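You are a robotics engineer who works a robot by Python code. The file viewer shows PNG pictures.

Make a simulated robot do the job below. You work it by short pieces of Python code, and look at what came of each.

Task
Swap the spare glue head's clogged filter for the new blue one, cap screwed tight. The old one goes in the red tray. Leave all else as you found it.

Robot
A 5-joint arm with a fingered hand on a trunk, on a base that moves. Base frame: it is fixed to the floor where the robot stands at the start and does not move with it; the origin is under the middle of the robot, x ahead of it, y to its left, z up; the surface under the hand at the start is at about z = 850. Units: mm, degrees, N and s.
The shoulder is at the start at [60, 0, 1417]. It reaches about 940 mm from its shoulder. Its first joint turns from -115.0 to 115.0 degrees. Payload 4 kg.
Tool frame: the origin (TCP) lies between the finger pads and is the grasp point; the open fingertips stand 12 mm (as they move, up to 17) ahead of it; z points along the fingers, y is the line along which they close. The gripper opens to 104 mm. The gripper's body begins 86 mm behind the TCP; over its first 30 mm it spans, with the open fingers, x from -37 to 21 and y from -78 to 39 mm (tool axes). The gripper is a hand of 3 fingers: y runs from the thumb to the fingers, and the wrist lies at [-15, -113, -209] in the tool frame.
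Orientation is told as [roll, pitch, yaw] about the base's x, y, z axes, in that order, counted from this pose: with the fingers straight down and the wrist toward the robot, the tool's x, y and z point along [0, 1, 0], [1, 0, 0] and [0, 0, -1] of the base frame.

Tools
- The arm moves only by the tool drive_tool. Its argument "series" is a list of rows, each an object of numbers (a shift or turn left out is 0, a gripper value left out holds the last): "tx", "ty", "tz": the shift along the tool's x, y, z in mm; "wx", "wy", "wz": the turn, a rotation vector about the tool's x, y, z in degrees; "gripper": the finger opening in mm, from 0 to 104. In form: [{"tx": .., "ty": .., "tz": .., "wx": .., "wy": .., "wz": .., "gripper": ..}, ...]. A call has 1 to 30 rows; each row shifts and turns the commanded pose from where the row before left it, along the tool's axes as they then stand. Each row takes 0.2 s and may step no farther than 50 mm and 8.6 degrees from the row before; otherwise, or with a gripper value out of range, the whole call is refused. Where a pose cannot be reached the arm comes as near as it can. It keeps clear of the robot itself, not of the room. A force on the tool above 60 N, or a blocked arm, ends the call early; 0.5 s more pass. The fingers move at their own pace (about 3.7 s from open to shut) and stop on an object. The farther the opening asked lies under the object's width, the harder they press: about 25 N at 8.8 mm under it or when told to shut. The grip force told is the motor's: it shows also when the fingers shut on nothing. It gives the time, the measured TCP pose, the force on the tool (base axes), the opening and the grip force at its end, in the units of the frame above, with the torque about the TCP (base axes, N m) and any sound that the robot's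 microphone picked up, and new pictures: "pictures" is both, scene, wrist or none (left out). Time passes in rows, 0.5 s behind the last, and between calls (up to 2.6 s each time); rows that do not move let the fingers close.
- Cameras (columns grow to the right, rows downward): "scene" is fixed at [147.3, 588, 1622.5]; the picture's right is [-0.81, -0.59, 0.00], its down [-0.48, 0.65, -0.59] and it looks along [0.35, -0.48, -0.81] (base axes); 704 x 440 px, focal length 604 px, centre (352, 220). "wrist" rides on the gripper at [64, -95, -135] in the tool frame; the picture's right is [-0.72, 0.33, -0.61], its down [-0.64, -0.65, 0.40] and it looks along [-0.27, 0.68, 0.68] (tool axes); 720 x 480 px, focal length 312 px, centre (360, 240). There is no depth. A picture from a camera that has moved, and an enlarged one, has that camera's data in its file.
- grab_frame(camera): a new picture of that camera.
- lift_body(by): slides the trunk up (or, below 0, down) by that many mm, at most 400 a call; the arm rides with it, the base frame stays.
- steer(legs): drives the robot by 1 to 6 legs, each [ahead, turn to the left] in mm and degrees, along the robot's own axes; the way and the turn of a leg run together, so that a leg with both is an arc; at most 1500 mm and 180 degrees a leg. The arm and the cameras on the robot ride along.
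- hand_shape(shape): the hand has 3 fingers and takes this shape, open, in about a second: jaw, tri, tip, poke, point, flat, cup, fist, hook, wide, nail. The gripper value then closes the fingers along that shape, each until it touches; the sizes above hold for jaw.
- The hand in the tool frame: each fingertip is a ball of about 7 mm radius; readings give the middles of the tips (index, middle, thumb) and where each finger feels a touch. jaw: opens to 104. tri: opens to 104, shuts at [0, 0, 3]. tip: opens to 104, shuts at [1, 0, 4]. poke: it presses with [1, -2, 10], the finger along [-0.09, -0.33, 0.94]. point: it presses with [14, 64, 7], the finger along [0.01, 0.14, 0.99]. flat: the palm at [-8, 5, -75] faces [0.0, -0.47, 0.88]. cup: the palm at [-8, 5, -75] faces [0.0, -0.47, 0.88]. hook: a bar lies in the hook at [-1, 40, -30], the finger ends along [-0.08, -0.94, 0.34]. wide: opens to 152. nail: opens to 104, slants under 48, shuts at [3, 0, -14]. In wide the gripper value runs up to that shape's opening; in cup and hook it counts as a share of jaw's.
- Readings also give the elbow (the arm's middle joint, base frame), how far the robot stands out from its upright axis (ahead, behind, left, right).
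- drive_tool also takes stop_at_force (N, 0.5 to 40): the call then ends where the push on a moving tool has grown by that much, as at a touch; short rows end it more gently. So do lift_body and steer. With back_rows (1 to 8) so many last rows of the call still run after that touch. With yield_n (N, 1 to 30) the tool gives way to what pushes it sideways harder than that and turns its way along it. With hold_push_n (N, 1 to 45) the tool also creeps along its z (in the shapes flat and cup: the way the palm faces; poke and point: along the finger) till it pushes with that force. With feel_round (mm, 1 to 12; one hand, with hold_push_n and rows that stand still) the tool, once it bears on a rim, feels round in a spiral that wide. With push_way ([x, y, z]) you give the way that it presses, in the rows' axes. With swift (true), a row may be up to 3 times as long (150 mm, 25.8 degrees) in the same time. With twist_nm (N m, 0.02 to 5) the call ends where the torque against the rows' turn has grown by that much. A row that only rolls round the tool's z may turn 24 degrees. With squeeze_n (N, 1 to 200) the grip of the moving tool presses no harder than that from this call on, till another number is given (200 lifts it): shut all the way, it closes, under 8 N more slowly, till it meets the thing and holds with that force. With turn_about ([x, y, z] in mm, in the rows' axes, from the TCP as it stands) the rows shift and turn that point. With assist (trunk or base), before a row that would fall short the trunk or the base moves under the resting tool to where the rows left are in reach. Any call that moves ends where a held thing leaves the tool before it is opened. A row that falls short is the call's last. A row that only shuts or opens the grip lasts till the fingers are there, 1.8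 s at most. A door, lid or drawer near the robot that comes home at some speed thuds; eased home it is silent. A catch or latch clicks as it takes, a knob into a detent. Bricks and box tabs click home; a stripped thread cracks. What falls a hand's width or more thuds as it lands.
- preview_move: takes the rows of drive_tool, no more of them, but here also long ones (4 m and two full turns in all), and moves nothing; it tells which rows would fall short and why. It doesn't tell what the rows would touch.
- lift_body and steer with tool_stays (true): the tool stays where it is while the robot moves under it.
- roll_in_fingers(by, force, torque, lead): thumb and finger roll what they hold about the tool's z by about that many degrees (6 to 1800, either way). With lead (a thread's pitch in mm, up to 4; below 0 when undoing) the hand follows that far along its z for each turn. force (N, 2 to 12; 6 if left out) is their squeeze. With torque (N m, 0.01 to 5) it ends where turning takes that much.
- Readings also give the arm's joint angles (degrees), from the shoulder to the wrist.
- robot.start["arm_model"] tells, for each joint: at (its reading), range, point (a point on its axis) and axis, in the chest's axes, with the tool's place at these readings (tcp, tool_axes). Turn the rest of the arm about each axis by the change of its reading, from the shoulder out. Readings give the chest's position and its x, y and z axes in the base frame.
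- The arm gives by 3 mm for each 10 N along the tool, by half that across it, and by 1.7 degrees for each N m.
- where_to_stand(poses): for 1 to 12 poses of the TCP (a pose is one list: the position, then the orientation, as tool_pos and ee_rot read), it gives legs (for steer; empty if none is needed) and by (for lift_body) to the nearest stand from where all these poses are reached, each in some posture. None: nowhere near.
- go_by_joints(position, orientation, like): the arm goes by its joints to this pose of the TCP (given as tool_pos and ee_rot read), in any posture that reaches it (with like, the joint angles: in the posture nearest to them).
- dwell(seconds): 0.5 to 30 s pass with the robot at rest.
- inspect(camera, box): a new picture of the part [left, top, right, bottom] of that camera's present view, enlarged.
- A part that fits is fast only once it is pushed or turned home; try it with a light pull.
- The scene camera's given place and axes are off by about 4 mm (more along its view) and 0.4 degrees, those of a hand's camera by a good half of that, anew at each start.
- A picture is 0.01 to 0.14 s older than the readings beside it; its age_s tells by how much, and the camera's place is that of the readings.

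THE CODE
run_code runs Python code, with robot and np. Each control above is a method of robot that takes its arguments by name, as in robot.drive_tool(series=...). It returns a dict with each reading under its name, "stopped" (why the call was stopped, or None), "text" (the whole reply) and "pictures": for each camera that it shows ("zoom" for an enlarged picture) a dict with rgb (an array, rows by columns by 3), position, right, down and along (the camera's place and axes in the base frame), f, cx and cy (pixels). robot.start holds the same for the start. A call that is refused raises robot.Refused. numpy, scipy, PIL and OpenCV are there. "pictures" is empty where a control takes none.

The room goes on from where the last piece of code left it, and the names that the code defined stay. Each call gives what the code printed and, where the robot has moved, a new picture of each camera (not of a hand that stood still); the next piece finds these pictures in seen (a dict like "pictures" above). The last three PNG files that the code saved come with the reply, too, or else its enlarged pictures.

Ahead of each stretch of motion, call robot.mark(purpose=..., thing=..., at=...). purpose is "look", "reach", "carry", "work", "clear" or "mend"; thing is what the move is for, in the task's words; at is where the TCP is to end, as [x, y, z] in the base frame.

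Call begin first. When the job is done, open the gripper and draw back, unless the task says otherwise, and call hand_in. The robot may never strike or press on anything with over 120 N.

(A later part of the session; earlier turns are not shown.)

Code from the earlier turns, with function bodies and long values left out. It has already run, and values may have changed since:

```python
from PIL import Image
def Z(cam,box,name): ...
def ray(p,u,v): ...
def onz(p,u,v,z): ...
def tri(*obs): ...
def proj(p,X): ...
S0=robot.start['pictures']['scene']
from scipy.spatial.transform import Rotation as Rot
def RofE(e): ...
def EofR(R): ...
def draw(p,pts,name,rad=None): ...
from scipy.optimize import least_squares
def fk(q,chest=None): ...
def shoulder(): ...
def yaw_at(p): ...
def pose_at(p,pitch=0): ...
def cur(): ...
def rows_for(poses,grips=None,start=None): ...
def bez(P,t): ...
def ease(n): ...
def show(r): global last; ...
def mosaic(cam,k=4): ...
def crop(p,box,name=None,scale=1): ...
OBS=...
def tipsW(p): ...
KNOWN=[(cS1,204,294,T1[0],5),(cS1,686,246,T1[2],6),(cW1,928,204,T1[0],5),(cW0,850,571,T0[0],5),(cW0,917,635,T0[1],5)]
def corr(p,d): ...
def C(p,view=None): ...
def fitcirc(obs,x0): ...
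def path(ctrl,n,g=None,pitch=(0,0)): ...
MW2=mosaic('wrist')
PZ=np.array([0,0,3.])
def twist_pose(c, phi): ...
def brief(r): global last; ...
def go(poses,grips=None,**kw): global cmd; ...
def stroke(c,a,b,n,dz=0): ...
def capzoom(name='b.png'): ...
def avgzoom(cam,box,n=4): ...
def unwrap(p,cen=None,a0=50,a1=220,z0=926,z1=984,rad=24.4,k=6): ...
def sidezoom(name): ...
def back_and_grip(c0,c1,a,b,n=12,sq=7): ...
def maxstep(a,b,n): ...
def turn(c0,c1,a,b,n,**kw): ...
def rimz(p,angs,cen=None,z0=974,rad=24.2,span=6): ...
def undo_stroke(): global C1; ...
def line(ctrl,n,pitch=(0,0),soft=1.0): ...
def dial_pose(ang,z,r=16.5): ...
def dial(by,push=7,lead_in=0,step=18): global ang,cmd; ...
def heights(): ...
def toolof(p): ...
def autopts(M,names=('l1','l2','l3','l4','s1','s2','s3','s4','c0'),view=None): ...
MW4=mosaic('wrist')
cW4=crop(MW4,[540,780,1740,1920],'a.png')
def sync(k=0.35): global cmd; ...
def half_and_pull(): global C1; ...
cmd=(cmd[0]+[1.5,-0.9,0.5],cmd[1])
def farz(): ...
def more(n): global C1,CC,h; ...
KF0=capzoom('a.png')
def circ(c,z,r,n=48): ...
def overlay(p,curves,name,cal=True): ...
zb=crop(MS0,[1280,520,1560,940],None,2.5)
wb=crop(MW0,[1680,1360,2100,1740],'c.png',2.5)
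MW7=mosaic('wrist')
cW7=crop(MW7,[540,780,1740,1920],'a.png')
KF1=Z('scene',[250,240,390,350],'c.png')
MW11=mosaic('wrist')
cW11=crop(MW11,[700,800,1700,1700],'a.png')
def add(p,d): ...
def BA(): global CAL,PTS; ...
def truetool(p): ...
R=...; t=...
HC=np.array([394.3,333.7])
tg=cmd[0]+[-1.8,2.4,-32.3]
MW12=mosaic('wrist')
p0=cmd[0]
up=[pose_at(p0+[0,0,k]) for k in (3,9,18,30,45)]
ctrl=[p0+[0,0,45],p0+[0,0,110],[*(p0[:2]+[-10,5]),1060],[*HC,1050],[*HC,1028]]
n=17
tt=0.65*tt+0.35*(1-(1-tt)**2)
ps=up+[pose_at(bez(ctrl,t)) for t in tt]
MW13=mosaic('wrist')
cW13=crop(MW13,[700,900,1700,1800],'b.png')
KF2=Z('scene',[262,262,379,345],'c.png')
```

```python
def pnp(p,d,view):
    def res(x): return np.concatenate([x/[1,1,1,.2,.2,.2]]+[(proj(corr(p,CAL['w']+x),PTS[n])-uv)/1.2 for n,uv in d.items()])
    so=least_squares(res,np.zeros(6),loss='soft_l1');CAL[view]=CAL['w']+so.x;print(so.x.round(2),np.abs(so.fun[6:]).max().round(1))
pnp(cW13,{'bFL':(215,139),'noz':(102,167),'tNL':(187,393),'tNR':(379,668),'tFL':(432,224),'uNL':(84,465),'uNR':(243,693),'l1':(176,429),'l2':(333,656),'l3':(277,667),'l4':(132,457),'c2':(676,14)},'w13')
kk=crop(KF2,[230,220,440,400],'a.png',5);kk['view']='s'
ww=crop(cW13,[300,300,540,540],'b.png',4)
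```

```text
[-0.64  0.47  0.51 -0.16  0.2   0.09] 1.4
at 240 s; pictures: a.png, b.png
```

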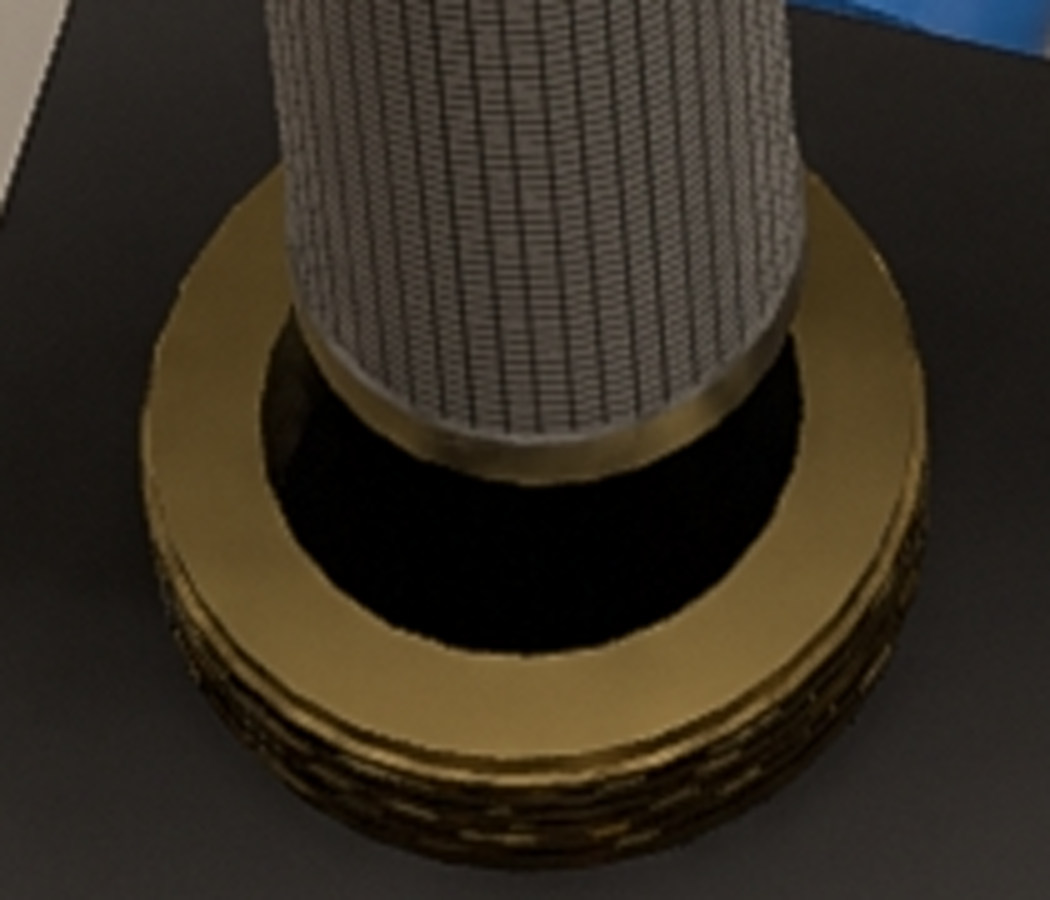

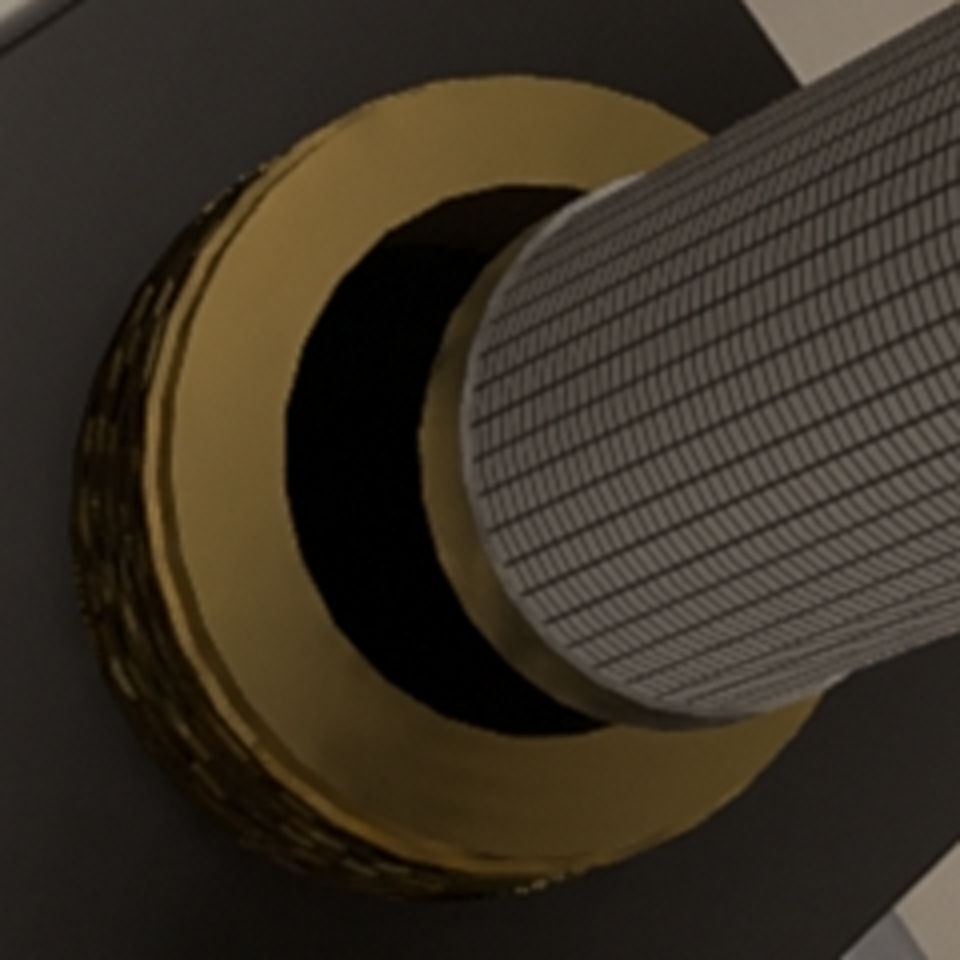

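```python
bore=fitcirc([(kk,262,410),(kk,280,505),(kk,335,588),(kk,420,638),(kk,520,656),(kk,620,641),(kk,720,585),(kk,785,495),(kk,803,400),(ww,286,450),(ww,310,310),(ww,385,232),(ww,520,184),(ww,305,565),(ww,365,670),(ww,450,724),(ww,545,736)],[394,333,944,12.7])
bot=fitcirc([(kk,303,335),(kk,345,403),(kk,420,459),(kk,535,485),(kk,640,471),(kk,720,425),(kk,775,365),(ww,420,440),(ww,435,345),(ww,480,272),(ww,432,535),(ww,475,625),(ww,540,688),(ww,605,720)],[394,333,952,12])
ring=fitcirc([(kk,330,350),(kk,420,420),(kk,540,443),(kk,650,424),(kk,750,352),(ww,460,420),(ww,480,310),(ww,540,232),(ww,485,555),(ww,560,660),(ww,690,714)],[394,333,956,12])
print(bot-bore,ring-bore)
print('top',tri((C(cW13),737,283),(C(KF2),325,95)))
```

```text
[394.5 333.6 943.5  12.7] [ 0.1 -0.   0.  -0.1 -0.2 -0.2 -0.2 -0.2 -0.2 -0.   0.5  0.1 -0.1  0.1
  0.4  0.2 -0.2]
[394.5 331.1 955.9  12.2] [ 0.1  0.  -0.1 -0.3 -0.2 -0.4 -0.4  0.3  0.4  0.1  0.3  0.2  0.  -0.1]
[394.4 331.1 960.   12.2] [ 0.1 -0.  -0.3 -0.3 -0.5  0.3  0.4  0.   0.3  0.2 -0.2]
[ 8.88056834e-03 -2.46431759e+00  1.23689111e+01 -4.50874848e-01] [-0.10436016 -2.50005693 16.44231204 -0.48790204]
top (array([ 393.5,  332.1, 1036. ]), [0.5, 0.5])
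at 240 s; pictures: none, as the robot has not moved
```

```python
r=go(line([cmd[0]+[0,2.4,-9.5]],4))
MW14=mosaic('wrist');MW14['view']='w14'
cW14=crop(MW14,[700,900,1700,1800]);ww=crop(cW14,[300,290,540,530],'b.png',4)
KF3=Z('scene',[262,262,379,345],'a.png');KF3['view']='s';kk=crop(KF3,[230,220,440,400],'a.png',5)
```

```text
{'stopped': None, 'clock': 240.9, 'tool_pos': [391.1, 335.4, 1018.6], 'ee_rot': [0.1, -0.1, 43.3], 'contact_force': [0.4, 0.6, 0.1], 'wrist_torque': [0.02, 0.0, 0.01], 'width': 18.3, 'grip_force': 9.3, 'fingertips': [[0.6, 14.6, 3.7], [-8.0, -2.9, -57.6], [-0.6, -18.9, 2.6]], 'touch': [[-0.1, 10.3, 4.1], None, [-0.3, -13.9, 2.3]], 'joint angles': [-43.4, 55.4, 0.0, 121.4, 0.0, -33.8, 0.2], 'chest position': [-0.3, -0.0, 1417.4]}
at 241 s; pictures: scene, wrist, b.png, a.png
```

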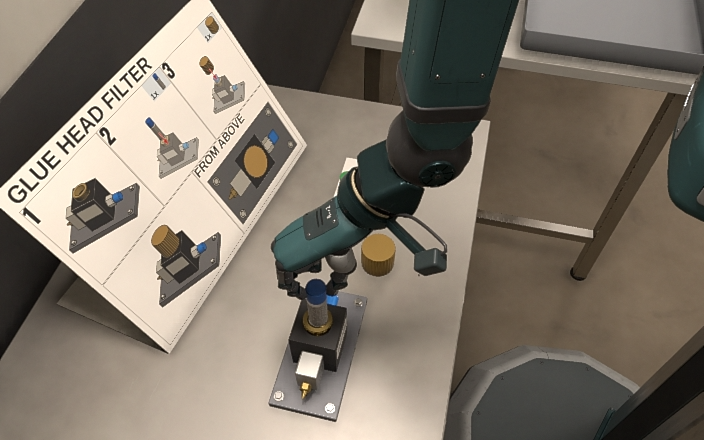

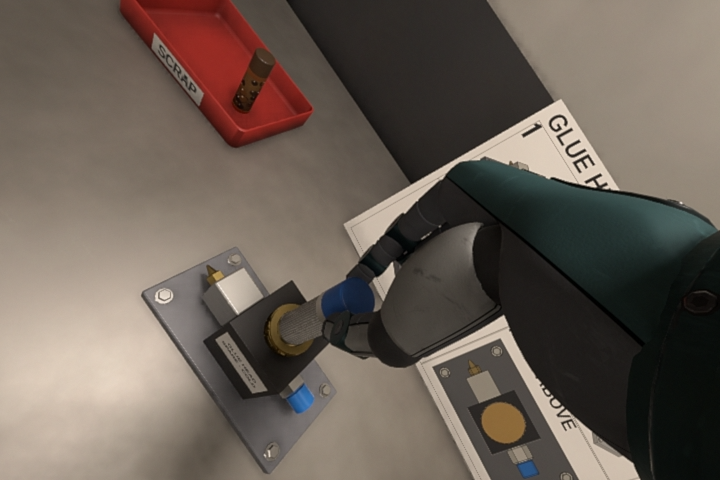

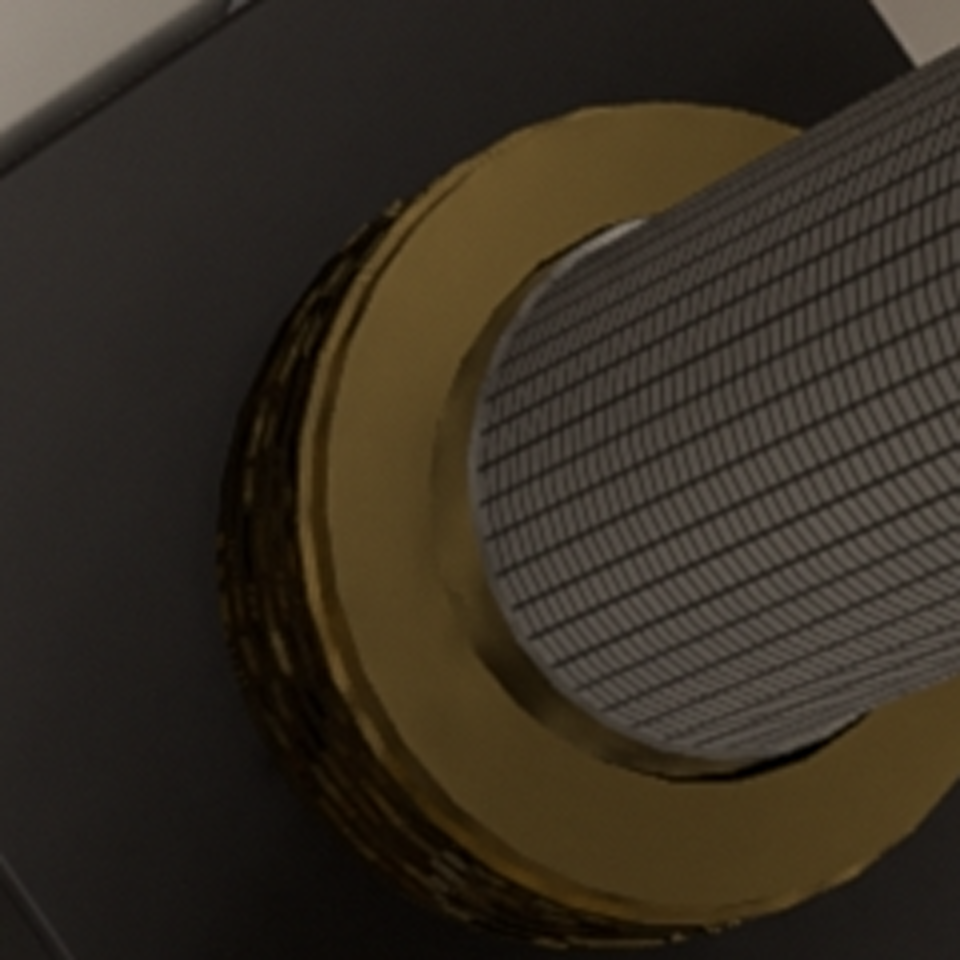

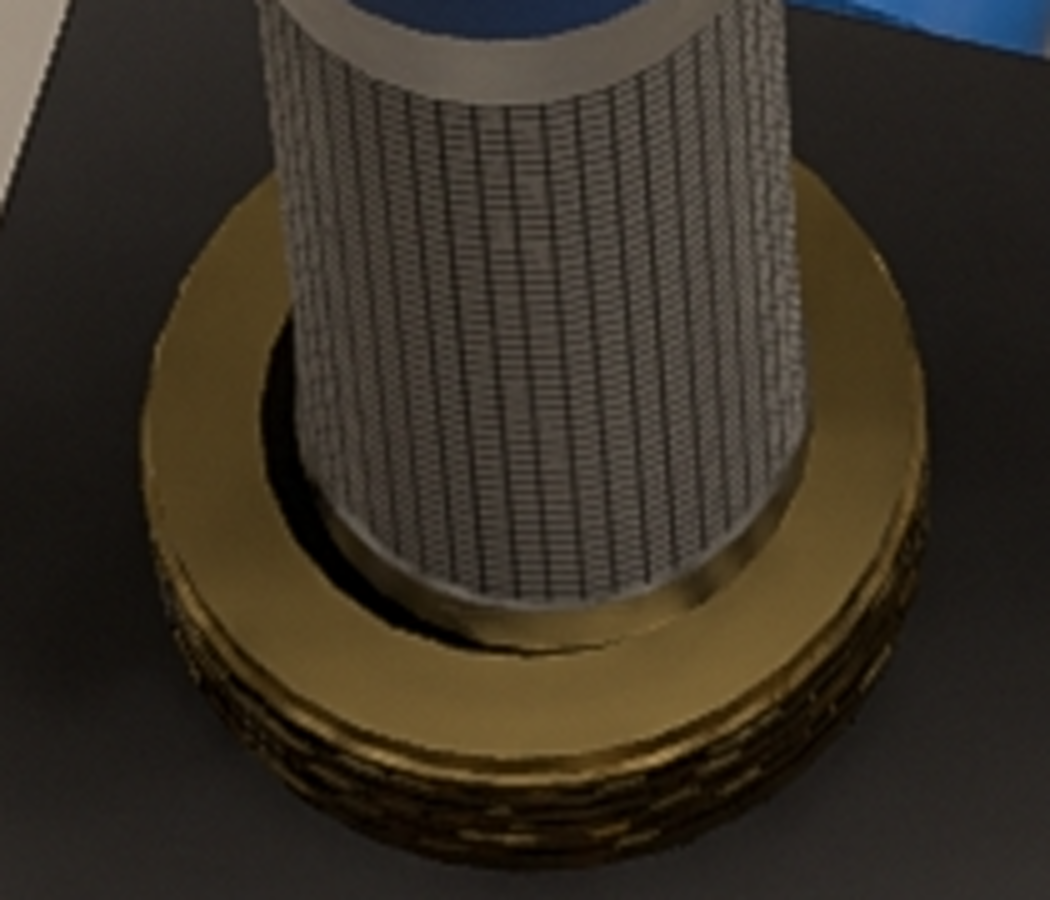

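```python
pnp(MW14,{k:tuple(v) for k,v in autopts(MW14).items()},'w14')
out=fitcirc([(kk,190,255),(kk,245,195),(kk,820,180),(kk,535,757),(kk,300,668),(kk,770,660),(kk,918,440),(ww,328,460),(ww,375,690),(ww,500,848),(ww,690,924),(ww,660,102),(ww,372,290)],[394,333,944,18])
ring=fitcirc([(kk,335,510),(kk,430,585),(kk,550,610),(kk,660,590),(kk,760,515),(ww,469,470),(ww,490,350),(ww,550,273),(ww,497,605),(ww,570,705),(ww,700,761)],[394,333,950,12])
print(ring-out,ring-bore)
```

```text
[ 0.21 -0.16 -0.86  0.01  0.05  0.11] 0.7
[394.7 333.2 943.7  17.9] [ 0.4 -0.1 -0.5  0.2 -0.7 -0.6 -0.   0.3  0.1  0.1  0.3  0.2  0.5]
[392.9 333.4 948.8  12.2] [ 0.1 -0.1 -0.2 -0.1 -0.3  0.1  0.3 -0.   0.2  0.1 -0.1]
[-1.75715937  0.1612081   5.14614019 -5.72269573] [-1.5755123  -0.23261733  5.30222608 -0.49434129]
at 241 s; pictures: none, as the robot has not moved
```

```python
r=go(line([cmd[0]+[1.6,0,-0.2]],2))
def mouth():
    global ww,kk,MWm
    MWm=mosaic('wrist');MWm['view']='wm'
    c=crop(MWm,[700,900,1700,1800]);ww=crop(c,[300,290,540,530],'b.png',4)
    K=Z('scene',[262,262,379,345],'a.png');K['view']='s';kk=crop(K,[230,220,440,400],'a.png',5)
mouth()
```

```text
{'stopped': None, 'clock': 241.4, 'tool_pos': [393.1, 335.9, 1018.3], 'ee_rot': [0.0, -0.1, 43.3], 'contact_force': [-0.2, 0.0, 0.0], 'wrist_torque': [0.02, 0.01, -0.02], 'width': 18.3, 'grip_force': 8.8, 'fingertips': [[0.6, 14.6, 3.7], [-8.0, -2.9, -57.6], [-0.6, -18.9, 2.6]], 'touch': [[-0.3, 10.6, 4.0], None, [-0.3, -13.3, 3.5]], 'joint angles': [-43.3, 55.5, 0.0, 121.1, 0.0, -33.7, 0.1], 'chest position': [-0.4, -0.0, 1417.4]}
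at 241 s; pictures: scene, wrist, b.png, a.png
```

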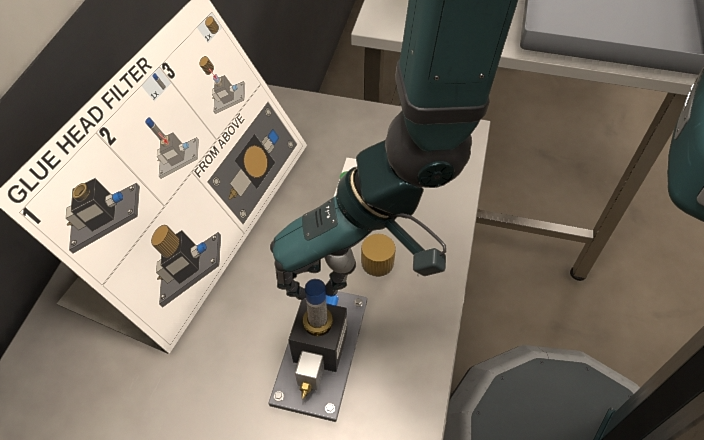

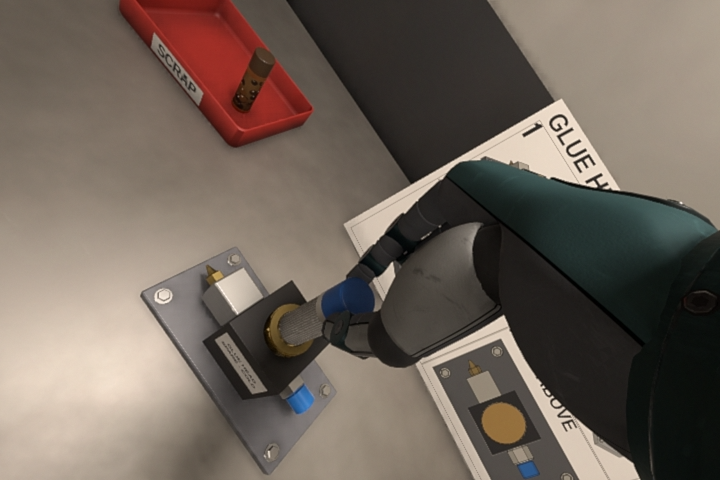

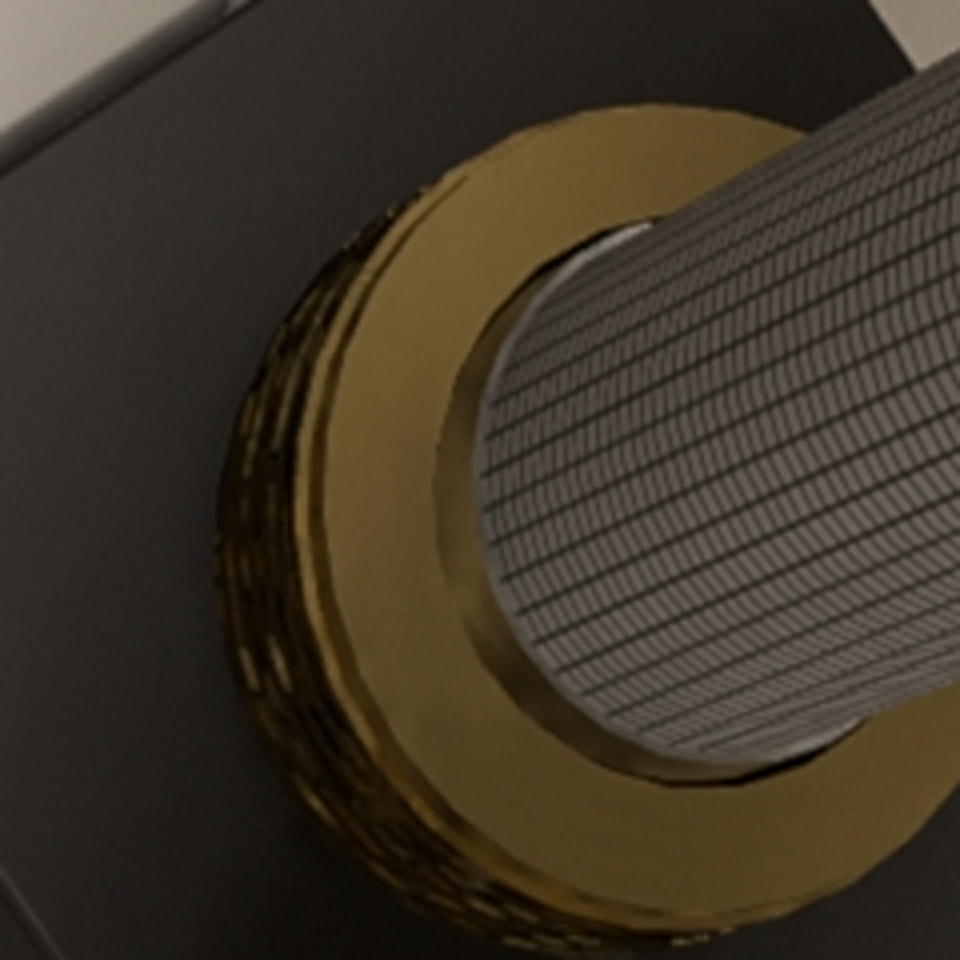

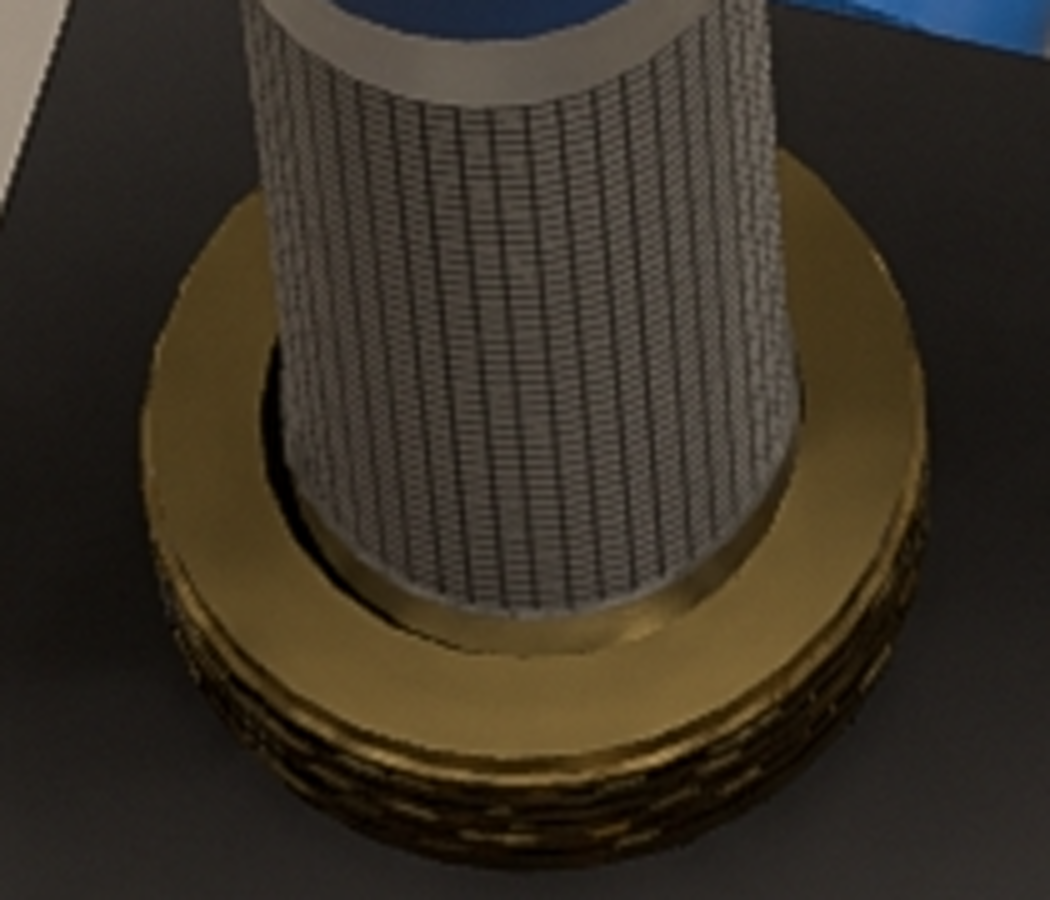

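```python
robot.mark(purpose='work',thing='new blue filter',at=[*HC,958])
p0=cmd[0]
dz=[1,2.5,5,9,14,19,24,29,34,39,44,49,53,56,58,60,61.5,63,64.5,66]
ps=[pose_at(p0+[min(k,1)*0.5-1.0*min(k/55,1),-0.6*min(k/55,1),-k]) for k in dz]
r=go(ps,stop_at_force=6)
sidezoom('a.png');K=capzoom('b.png')
Image.fromarray(np.hstack([crop(KF0,[190,120,470,420],None,2)['rgb'],crop(K,[190,120,470,420],None,2)['rgb']])).save('c.png')
```

```text
{'stopped': "stopped in row 19: the force on the tool changed by as much as was asked; the commanded pose now lies on the row's line, as far along as the tool got", 'clock': 245.7, 'tool_pos': [394.2, 334.8, 959.3], 'ee_rot': [0.0, -0.1, 43.2], 'contact_force': [0.0, -0.2, 1.7], 'wrist_torque': [0.0, -0.03, 0.02], 'width': 18.3, 'grip_force': 9.0, 'fingertips': [[0.6, 14.6, 3.7], [-8.0, -2.9, -57.6], [-0.6, -18.9, 2.6]], 'touch': [[-0.6, 10.9, 4.4], None, [-0.1, -13.7, 3.0]], 'joint angles': [-43.3, 65.6, 0.0, 114.8, 0.0, -37.5, 0.0], 'chest position': [-0.7, -0.2, 1417.3], 'stopped in row 19': "the force on the tool changed by as much as was asked; the commanded pose now lies on the row's line, as far along as the tool got"}
at 246 s; pictures: scene, wrist, a.png, b.png, c.png
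```

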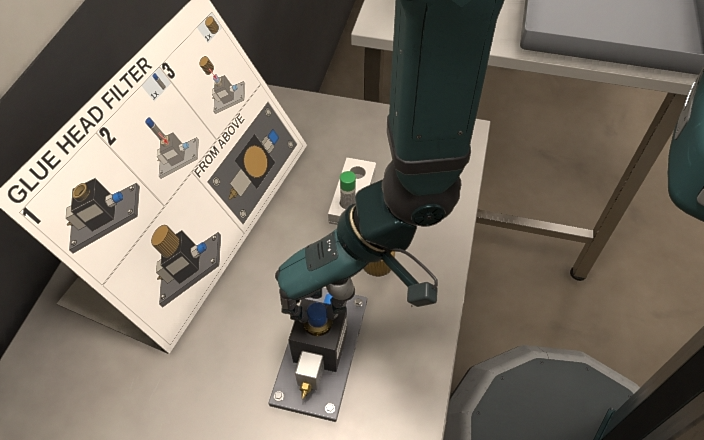

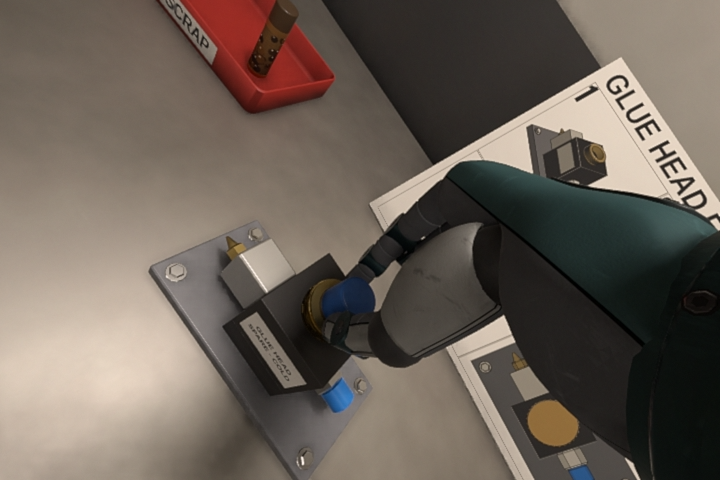

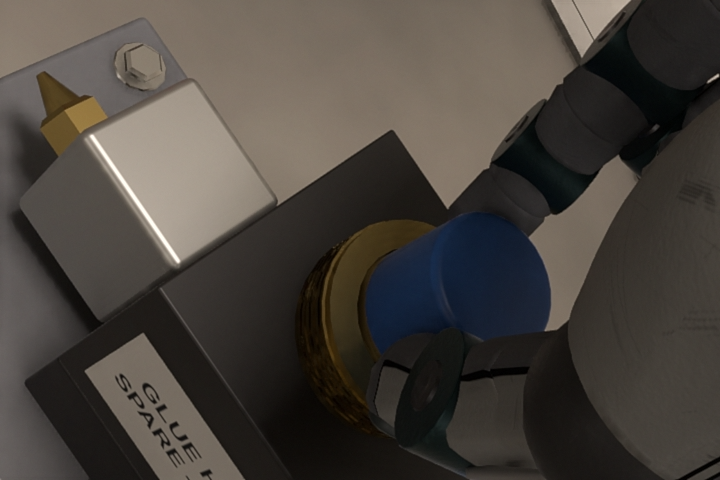

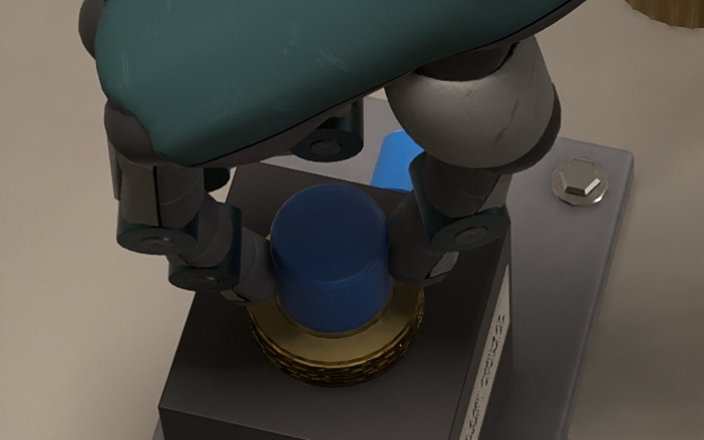

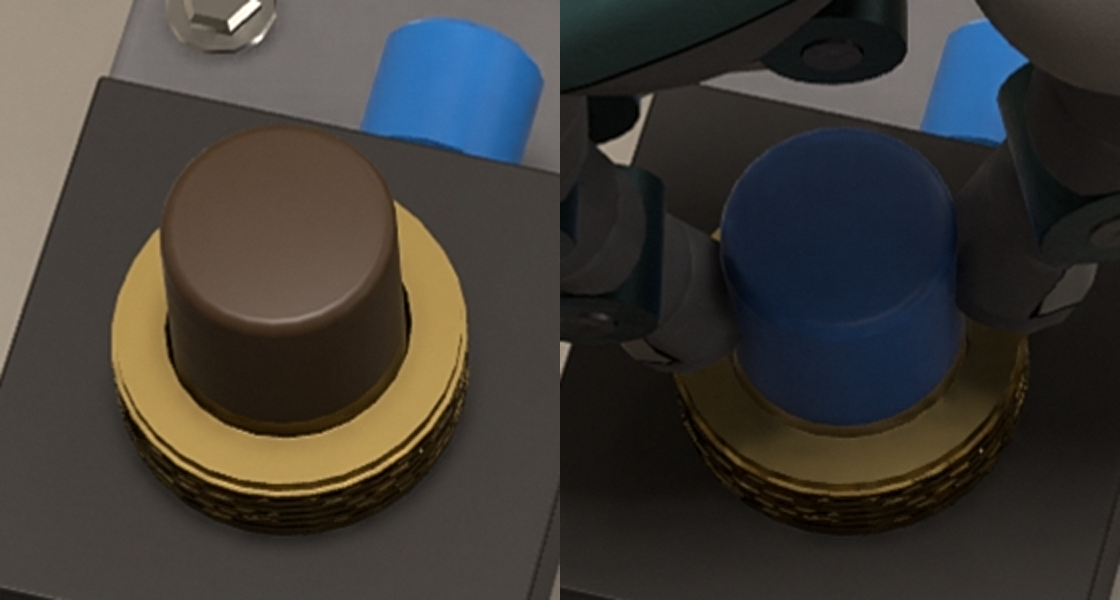

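```python
print('cap',onz(C(KF1),586,22,893.3), onz(C(S0),378.3,248.3,893.3))
CP=np.array([414.8,171.3])
robot.mark(purpose='clear',thing='new blue filter',at=[*HC,995])
r=go([cmd],[36])
robot.mark(purpose='reach',thing='cap of the spare glue head',at=[*CP,885])
c0=cmd[0]+cmd[1]@PZ
def cpath(ctrl,n,a,b,soft=1.0):
    c0=cmd[0]+cmd[1]@PZ;ts=soft*ease(n)+(1-soft)*np.arange(1,n+1)/n
    return [twist_pose(bez([c0]+list(ctrl),t),a+(b-a)*t)[0] for t in ts]
ps=cpath([[*c0[:2],1010],[*c0[:2],1020],[*CP,1000],[*CP,915]],14,0,-15,0.7)
print([p[0].round().tolist() for p in ps])
r=go(ps,[42,48,54,60,62]+[None]*9);sync(0.6)
MW15=mosaic('wrist');MW15['view']='w15';cW15=crop(MW15,[700,500,1900,1700],'a.png',0.9);print(toolof(MW15)[0],cmd[0])
KC=Z('scene',[320,210,437,290],'b.png');KC['view']='s'
KN=capzoom('c.png')
```

```text
cap [415.34856401 170.09748577 893.3       ] [412.77467959 174.24795511 893.3       ]
{'stopped': None, 'clock': 247.0, 'tool_pos': [394.4, 335.3, 959.8], 'ee_rot': [0.0, -0.1, 43.2], 'contact_force': [-0.2, -1.2, 0.5], 'mean force': [0.07, 0.21, 0.58], 'wrist_torque': [0.01, 0.01, -0.01], 'width': 38.9, 'grip_force': 0.0, 'fingertips': [[-0.1, 26.3, 3.6], [-8.2, -4.3, -48.4], [0.4, -25.4, 2.5]], 'joint angles': [-43.2, 65.6, 0.0, 114.9, 0.0, -37.6, 0.0], 'chest position': [-0.4, -0.0, 1417.4]}
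[[394.0, 335.0, 966.0], [394.0, 335.0, 975.0], [394.0, 333.0, 985.0], [395.0, 329.0, 995.0], [396.0, 320.0, 1002.0], [398.0, 305.0, 1006.0], [400.0, 284.0, 1005.0], [404.0, 259.0, 1000.0], [407.0, 232.0, 990.0], [410.0, 208.0, 976.0], [412.0, 189.0, 960.0], [414.0, 178.0, 943.0], [414.0, 173.0, 928.0], [414.0, 172.0, 918.0]]
{'stopped': None, 'clock': 250.3, 'tool_pos': [413.9, 173.2, 916.3], 'ee_rot': [-15.0, 0.1, 44.8], 'contact_force': [-0.2, 0.3, 0.5], 'wrist_torque': [0.02, 0.02, 0.0], 'width': 59.1, 'grip_force': 0.0, 'fingertips': [[0.7, 38.1, 3.5], [-9.1, -2.8, -46.9], [-0.2, -38.5, 2.7]], 'joint angles': [-26.1, 74.0, 0.0, 122.0, 0.0, -55.5, -23.8], 'chest position': [-0.5, -0.1, 1417.4]}
[414.20054233 174.82010169 916.99085855] [414.07072275 172.61495272 916.86411099]
at 250 s; pictures: scene, wrist, a.png, b.png, c.png
```

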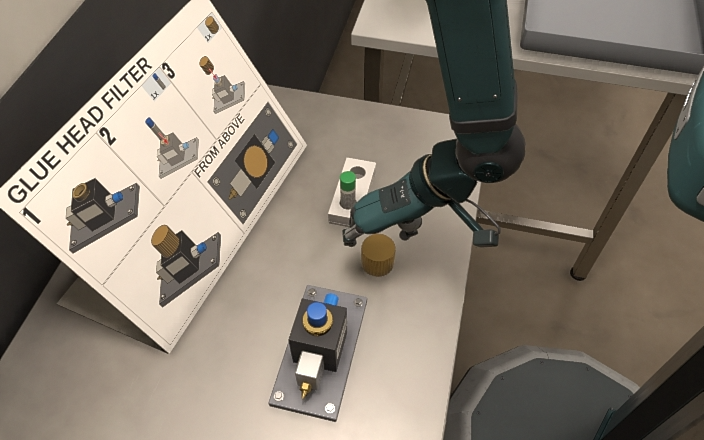

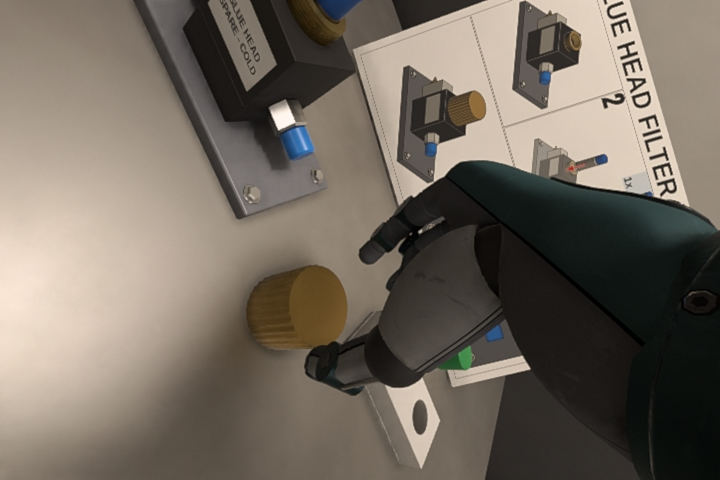

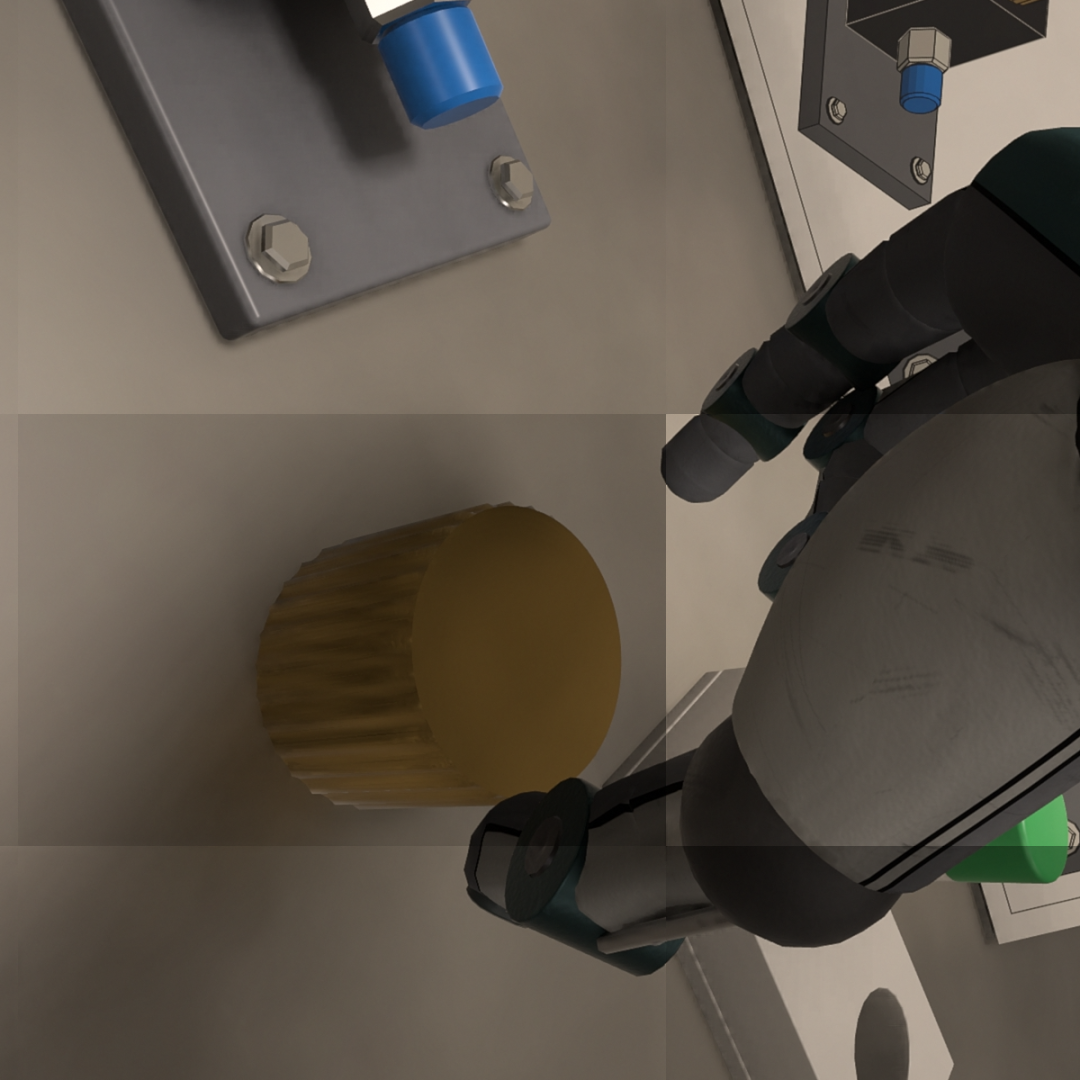

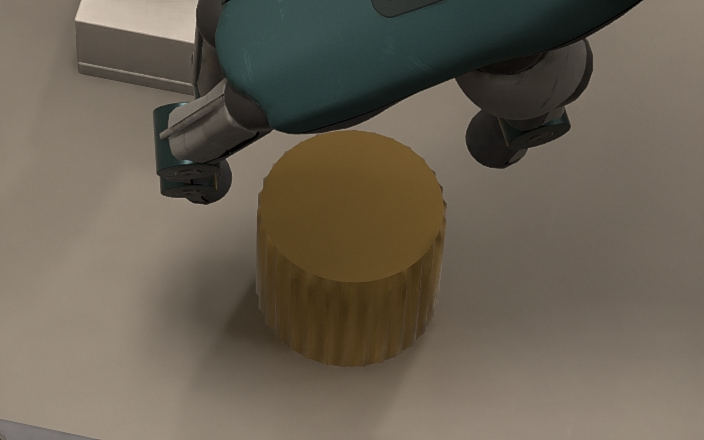

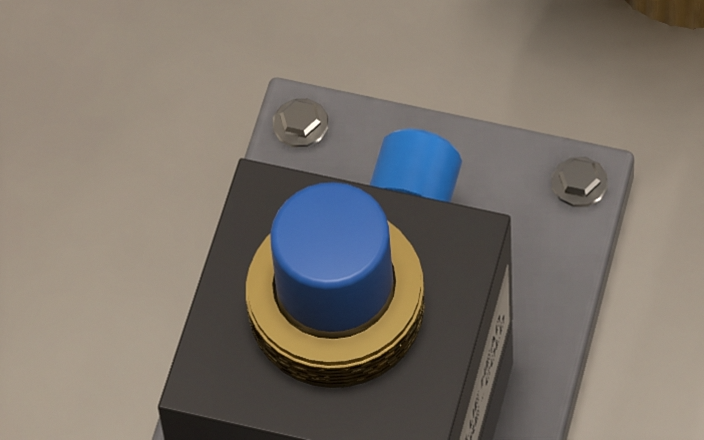

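```python
cp=fitcirc([(KC,352,130),(KC,352,282),(KC,260,205),(KC,443,205),(KC,290,263),(KC,415,262),(cW15,621,665),(cW15,585,555),(cW15,505,506),(cW15,411,630),(cW15,432,735),(cW15,590,767),(cW15,440,543)],[415,171,893,24])
tp=(toolof(MW15)[0]+cur()[0])/2
cmd=(0.5*(cmd[0]+tp),cmd[1])
assert np.linalg.norm(cp[:2]-CP)<4
ps=cpath([[*cp[:2],900],[*cp[:2],cp[2]-11]],6,-15,-15)
r=go(ps+[ps[-1]],[None]*5+[56,38],squeeze_n=9);sync()
MW16=mosaic('wrist');cW16=crop(MW16,[900,800,1800,1600],'a.png');print(toolof(MW16)[0],cmd[0])
KC2=Z('scene',[320,210,437,290],'b.png')
```

```text
[413.9 172.3 892.   24.1] [ 0.4 -0.5 -0.1  0.   0.1 -0.4 -0.1 -0.7  0.6  0.1 -0.3  0.1  0.7]
{'stopped': None, 'clock': 252.9, 'tool_pos': [413.2, 173.0, 883.5], 'ee_rot': [-15.0, 0.0, 44.8], 'contact_force': [-0.4, -0.3, 0.3], 'wrist_torque': [0.02, 0.03, -0.02], 'width': 44.4, 'grip_force': 9.0, 'fingertips': [[0.7, 28.2, 3.5], [-9.4, -3.4, -51.5], [-0.5, -29.8, 2.7]], 'touch': [[0.7, 24.6, 3.3], None, [-0.9, -25.0, 2.6]], 'joint angles': [-26.1, 79.7, 0.0, 117.1, 0.0, -56.2, -23.8], 'chest position': [-0.4, -0.0, 1417.4]}
[413.15893219 174.29060426 884.59400329] [413.35268301 172.92959549 883.76426182]
at 253 s; pictures: scene, wrist, a.png, b.png
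```

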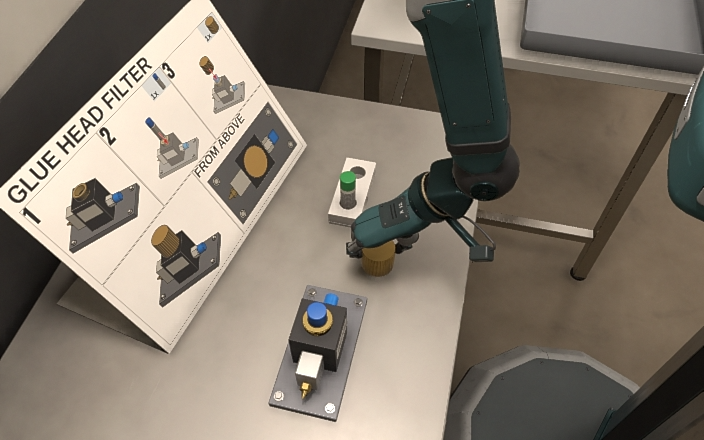

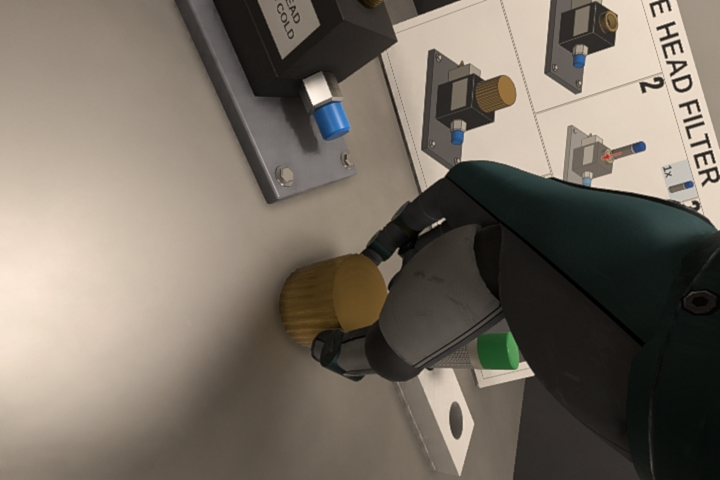

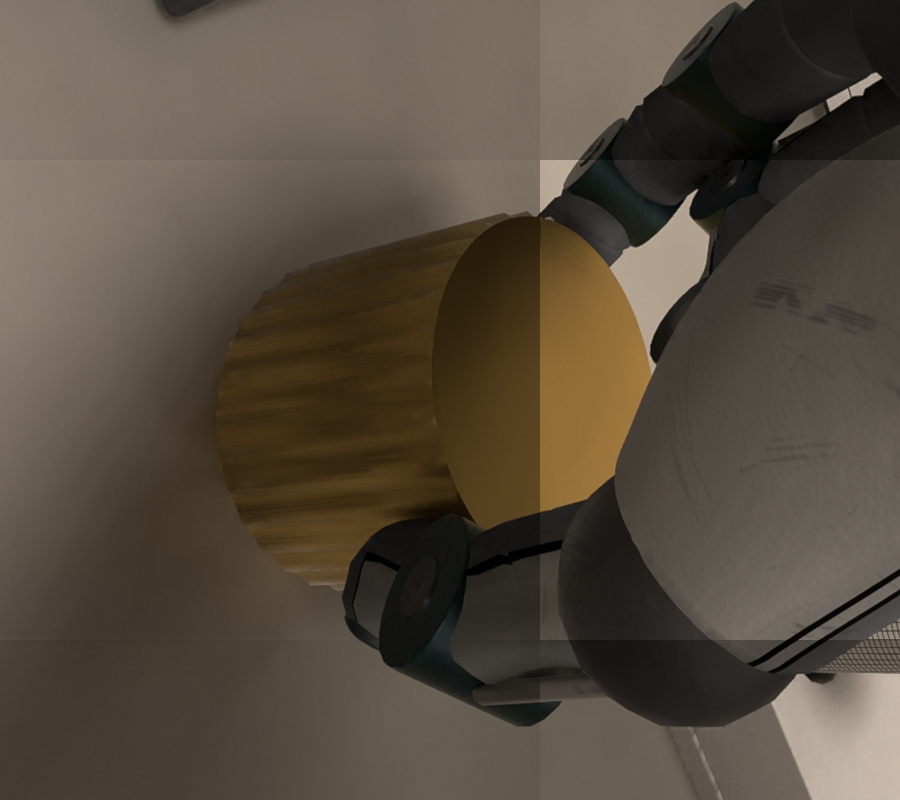

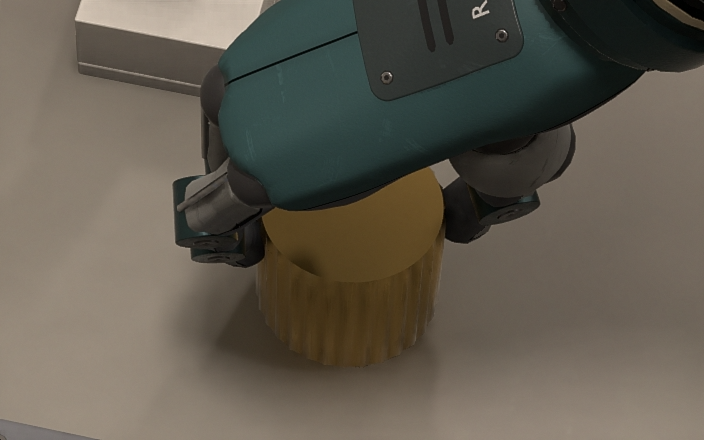

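```python
HC=np.array([394.5,333.6])
robot.mark(purpose='carry',thing='cap of the spare glue head',at=[*HC,972])
c0=cmd[0]+cmd[1]@PZ
H2=HC+[0.5,0.4]
ps=cpath([[*c0[:2],980],[*c0[:2],1040],[*H2,1050],[*H2,1030],[*H2,1000]],17,-15,-15,0.8)
ps+=[twist_pose([*H2,z],-15)[0] for z in (996,992,988,984,981.5,980.5)]
print([(int(np.linalg.norm((p+R@PZ)[:2]-HC)),int((p+R@PZ)[2]-30.5)) for p,R in ps])
r=go(ps);sync(0.4)
MW17=mosaic('wrist');MW17['view']='w17';cW17=crop(MW17,[700,700,1800,1600],'a.png');print(toolof(MW17)[0],cmd[0])
KC3=capzoom('b.png');kc=crop(KC3,[150,180,520,440],'b.png',3)
```

```text
[(162, 859), (162, 876), (160, 896), (157, 918), (149, 941), (136, 961), (116, 978), (93, 991), (68, 998), (45, 1001), (26, 1000), (12, 995), (4, 990), (1, 983), (0, 977), (0, 972), (0, 969), (0, 965), (0, 961), (0, 957), (0, 953), (0, 951), (0, 950)]
{'stopped': None, 'clock': 257.7, 'tool_pos': [394.1, 333.1, 984.3], 'ee_rot': [-15.0, 0.1, 63.9], 'contact_force': [0.4, 0.0, -3.0], 'wrist_torque': [0.02, -0.03, -0.04], 'width': 44.4, 'grip_force': 8.9, 'fingertips': [[0.7, 28.2, 3.5], [-8.6, -2.7, -57.5], [-0.5, -29.8, 2.7]], 'touch': [[0.9, 24.1, 3.4], None, [-1.1, -24.5, 2.9]], 'joint angles': [-45.0, 61.5, 0.0, 118.7, 0.0, -39.7, -24.0], 'chest position': [-0.2, 0.2, 1417.4]}
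[393.55981118 333.95898094 985.19763633] [394.18125233 333.84417942 984.05866649]
at 258 s; pictures: scene, wrist, a.png, b.png
```

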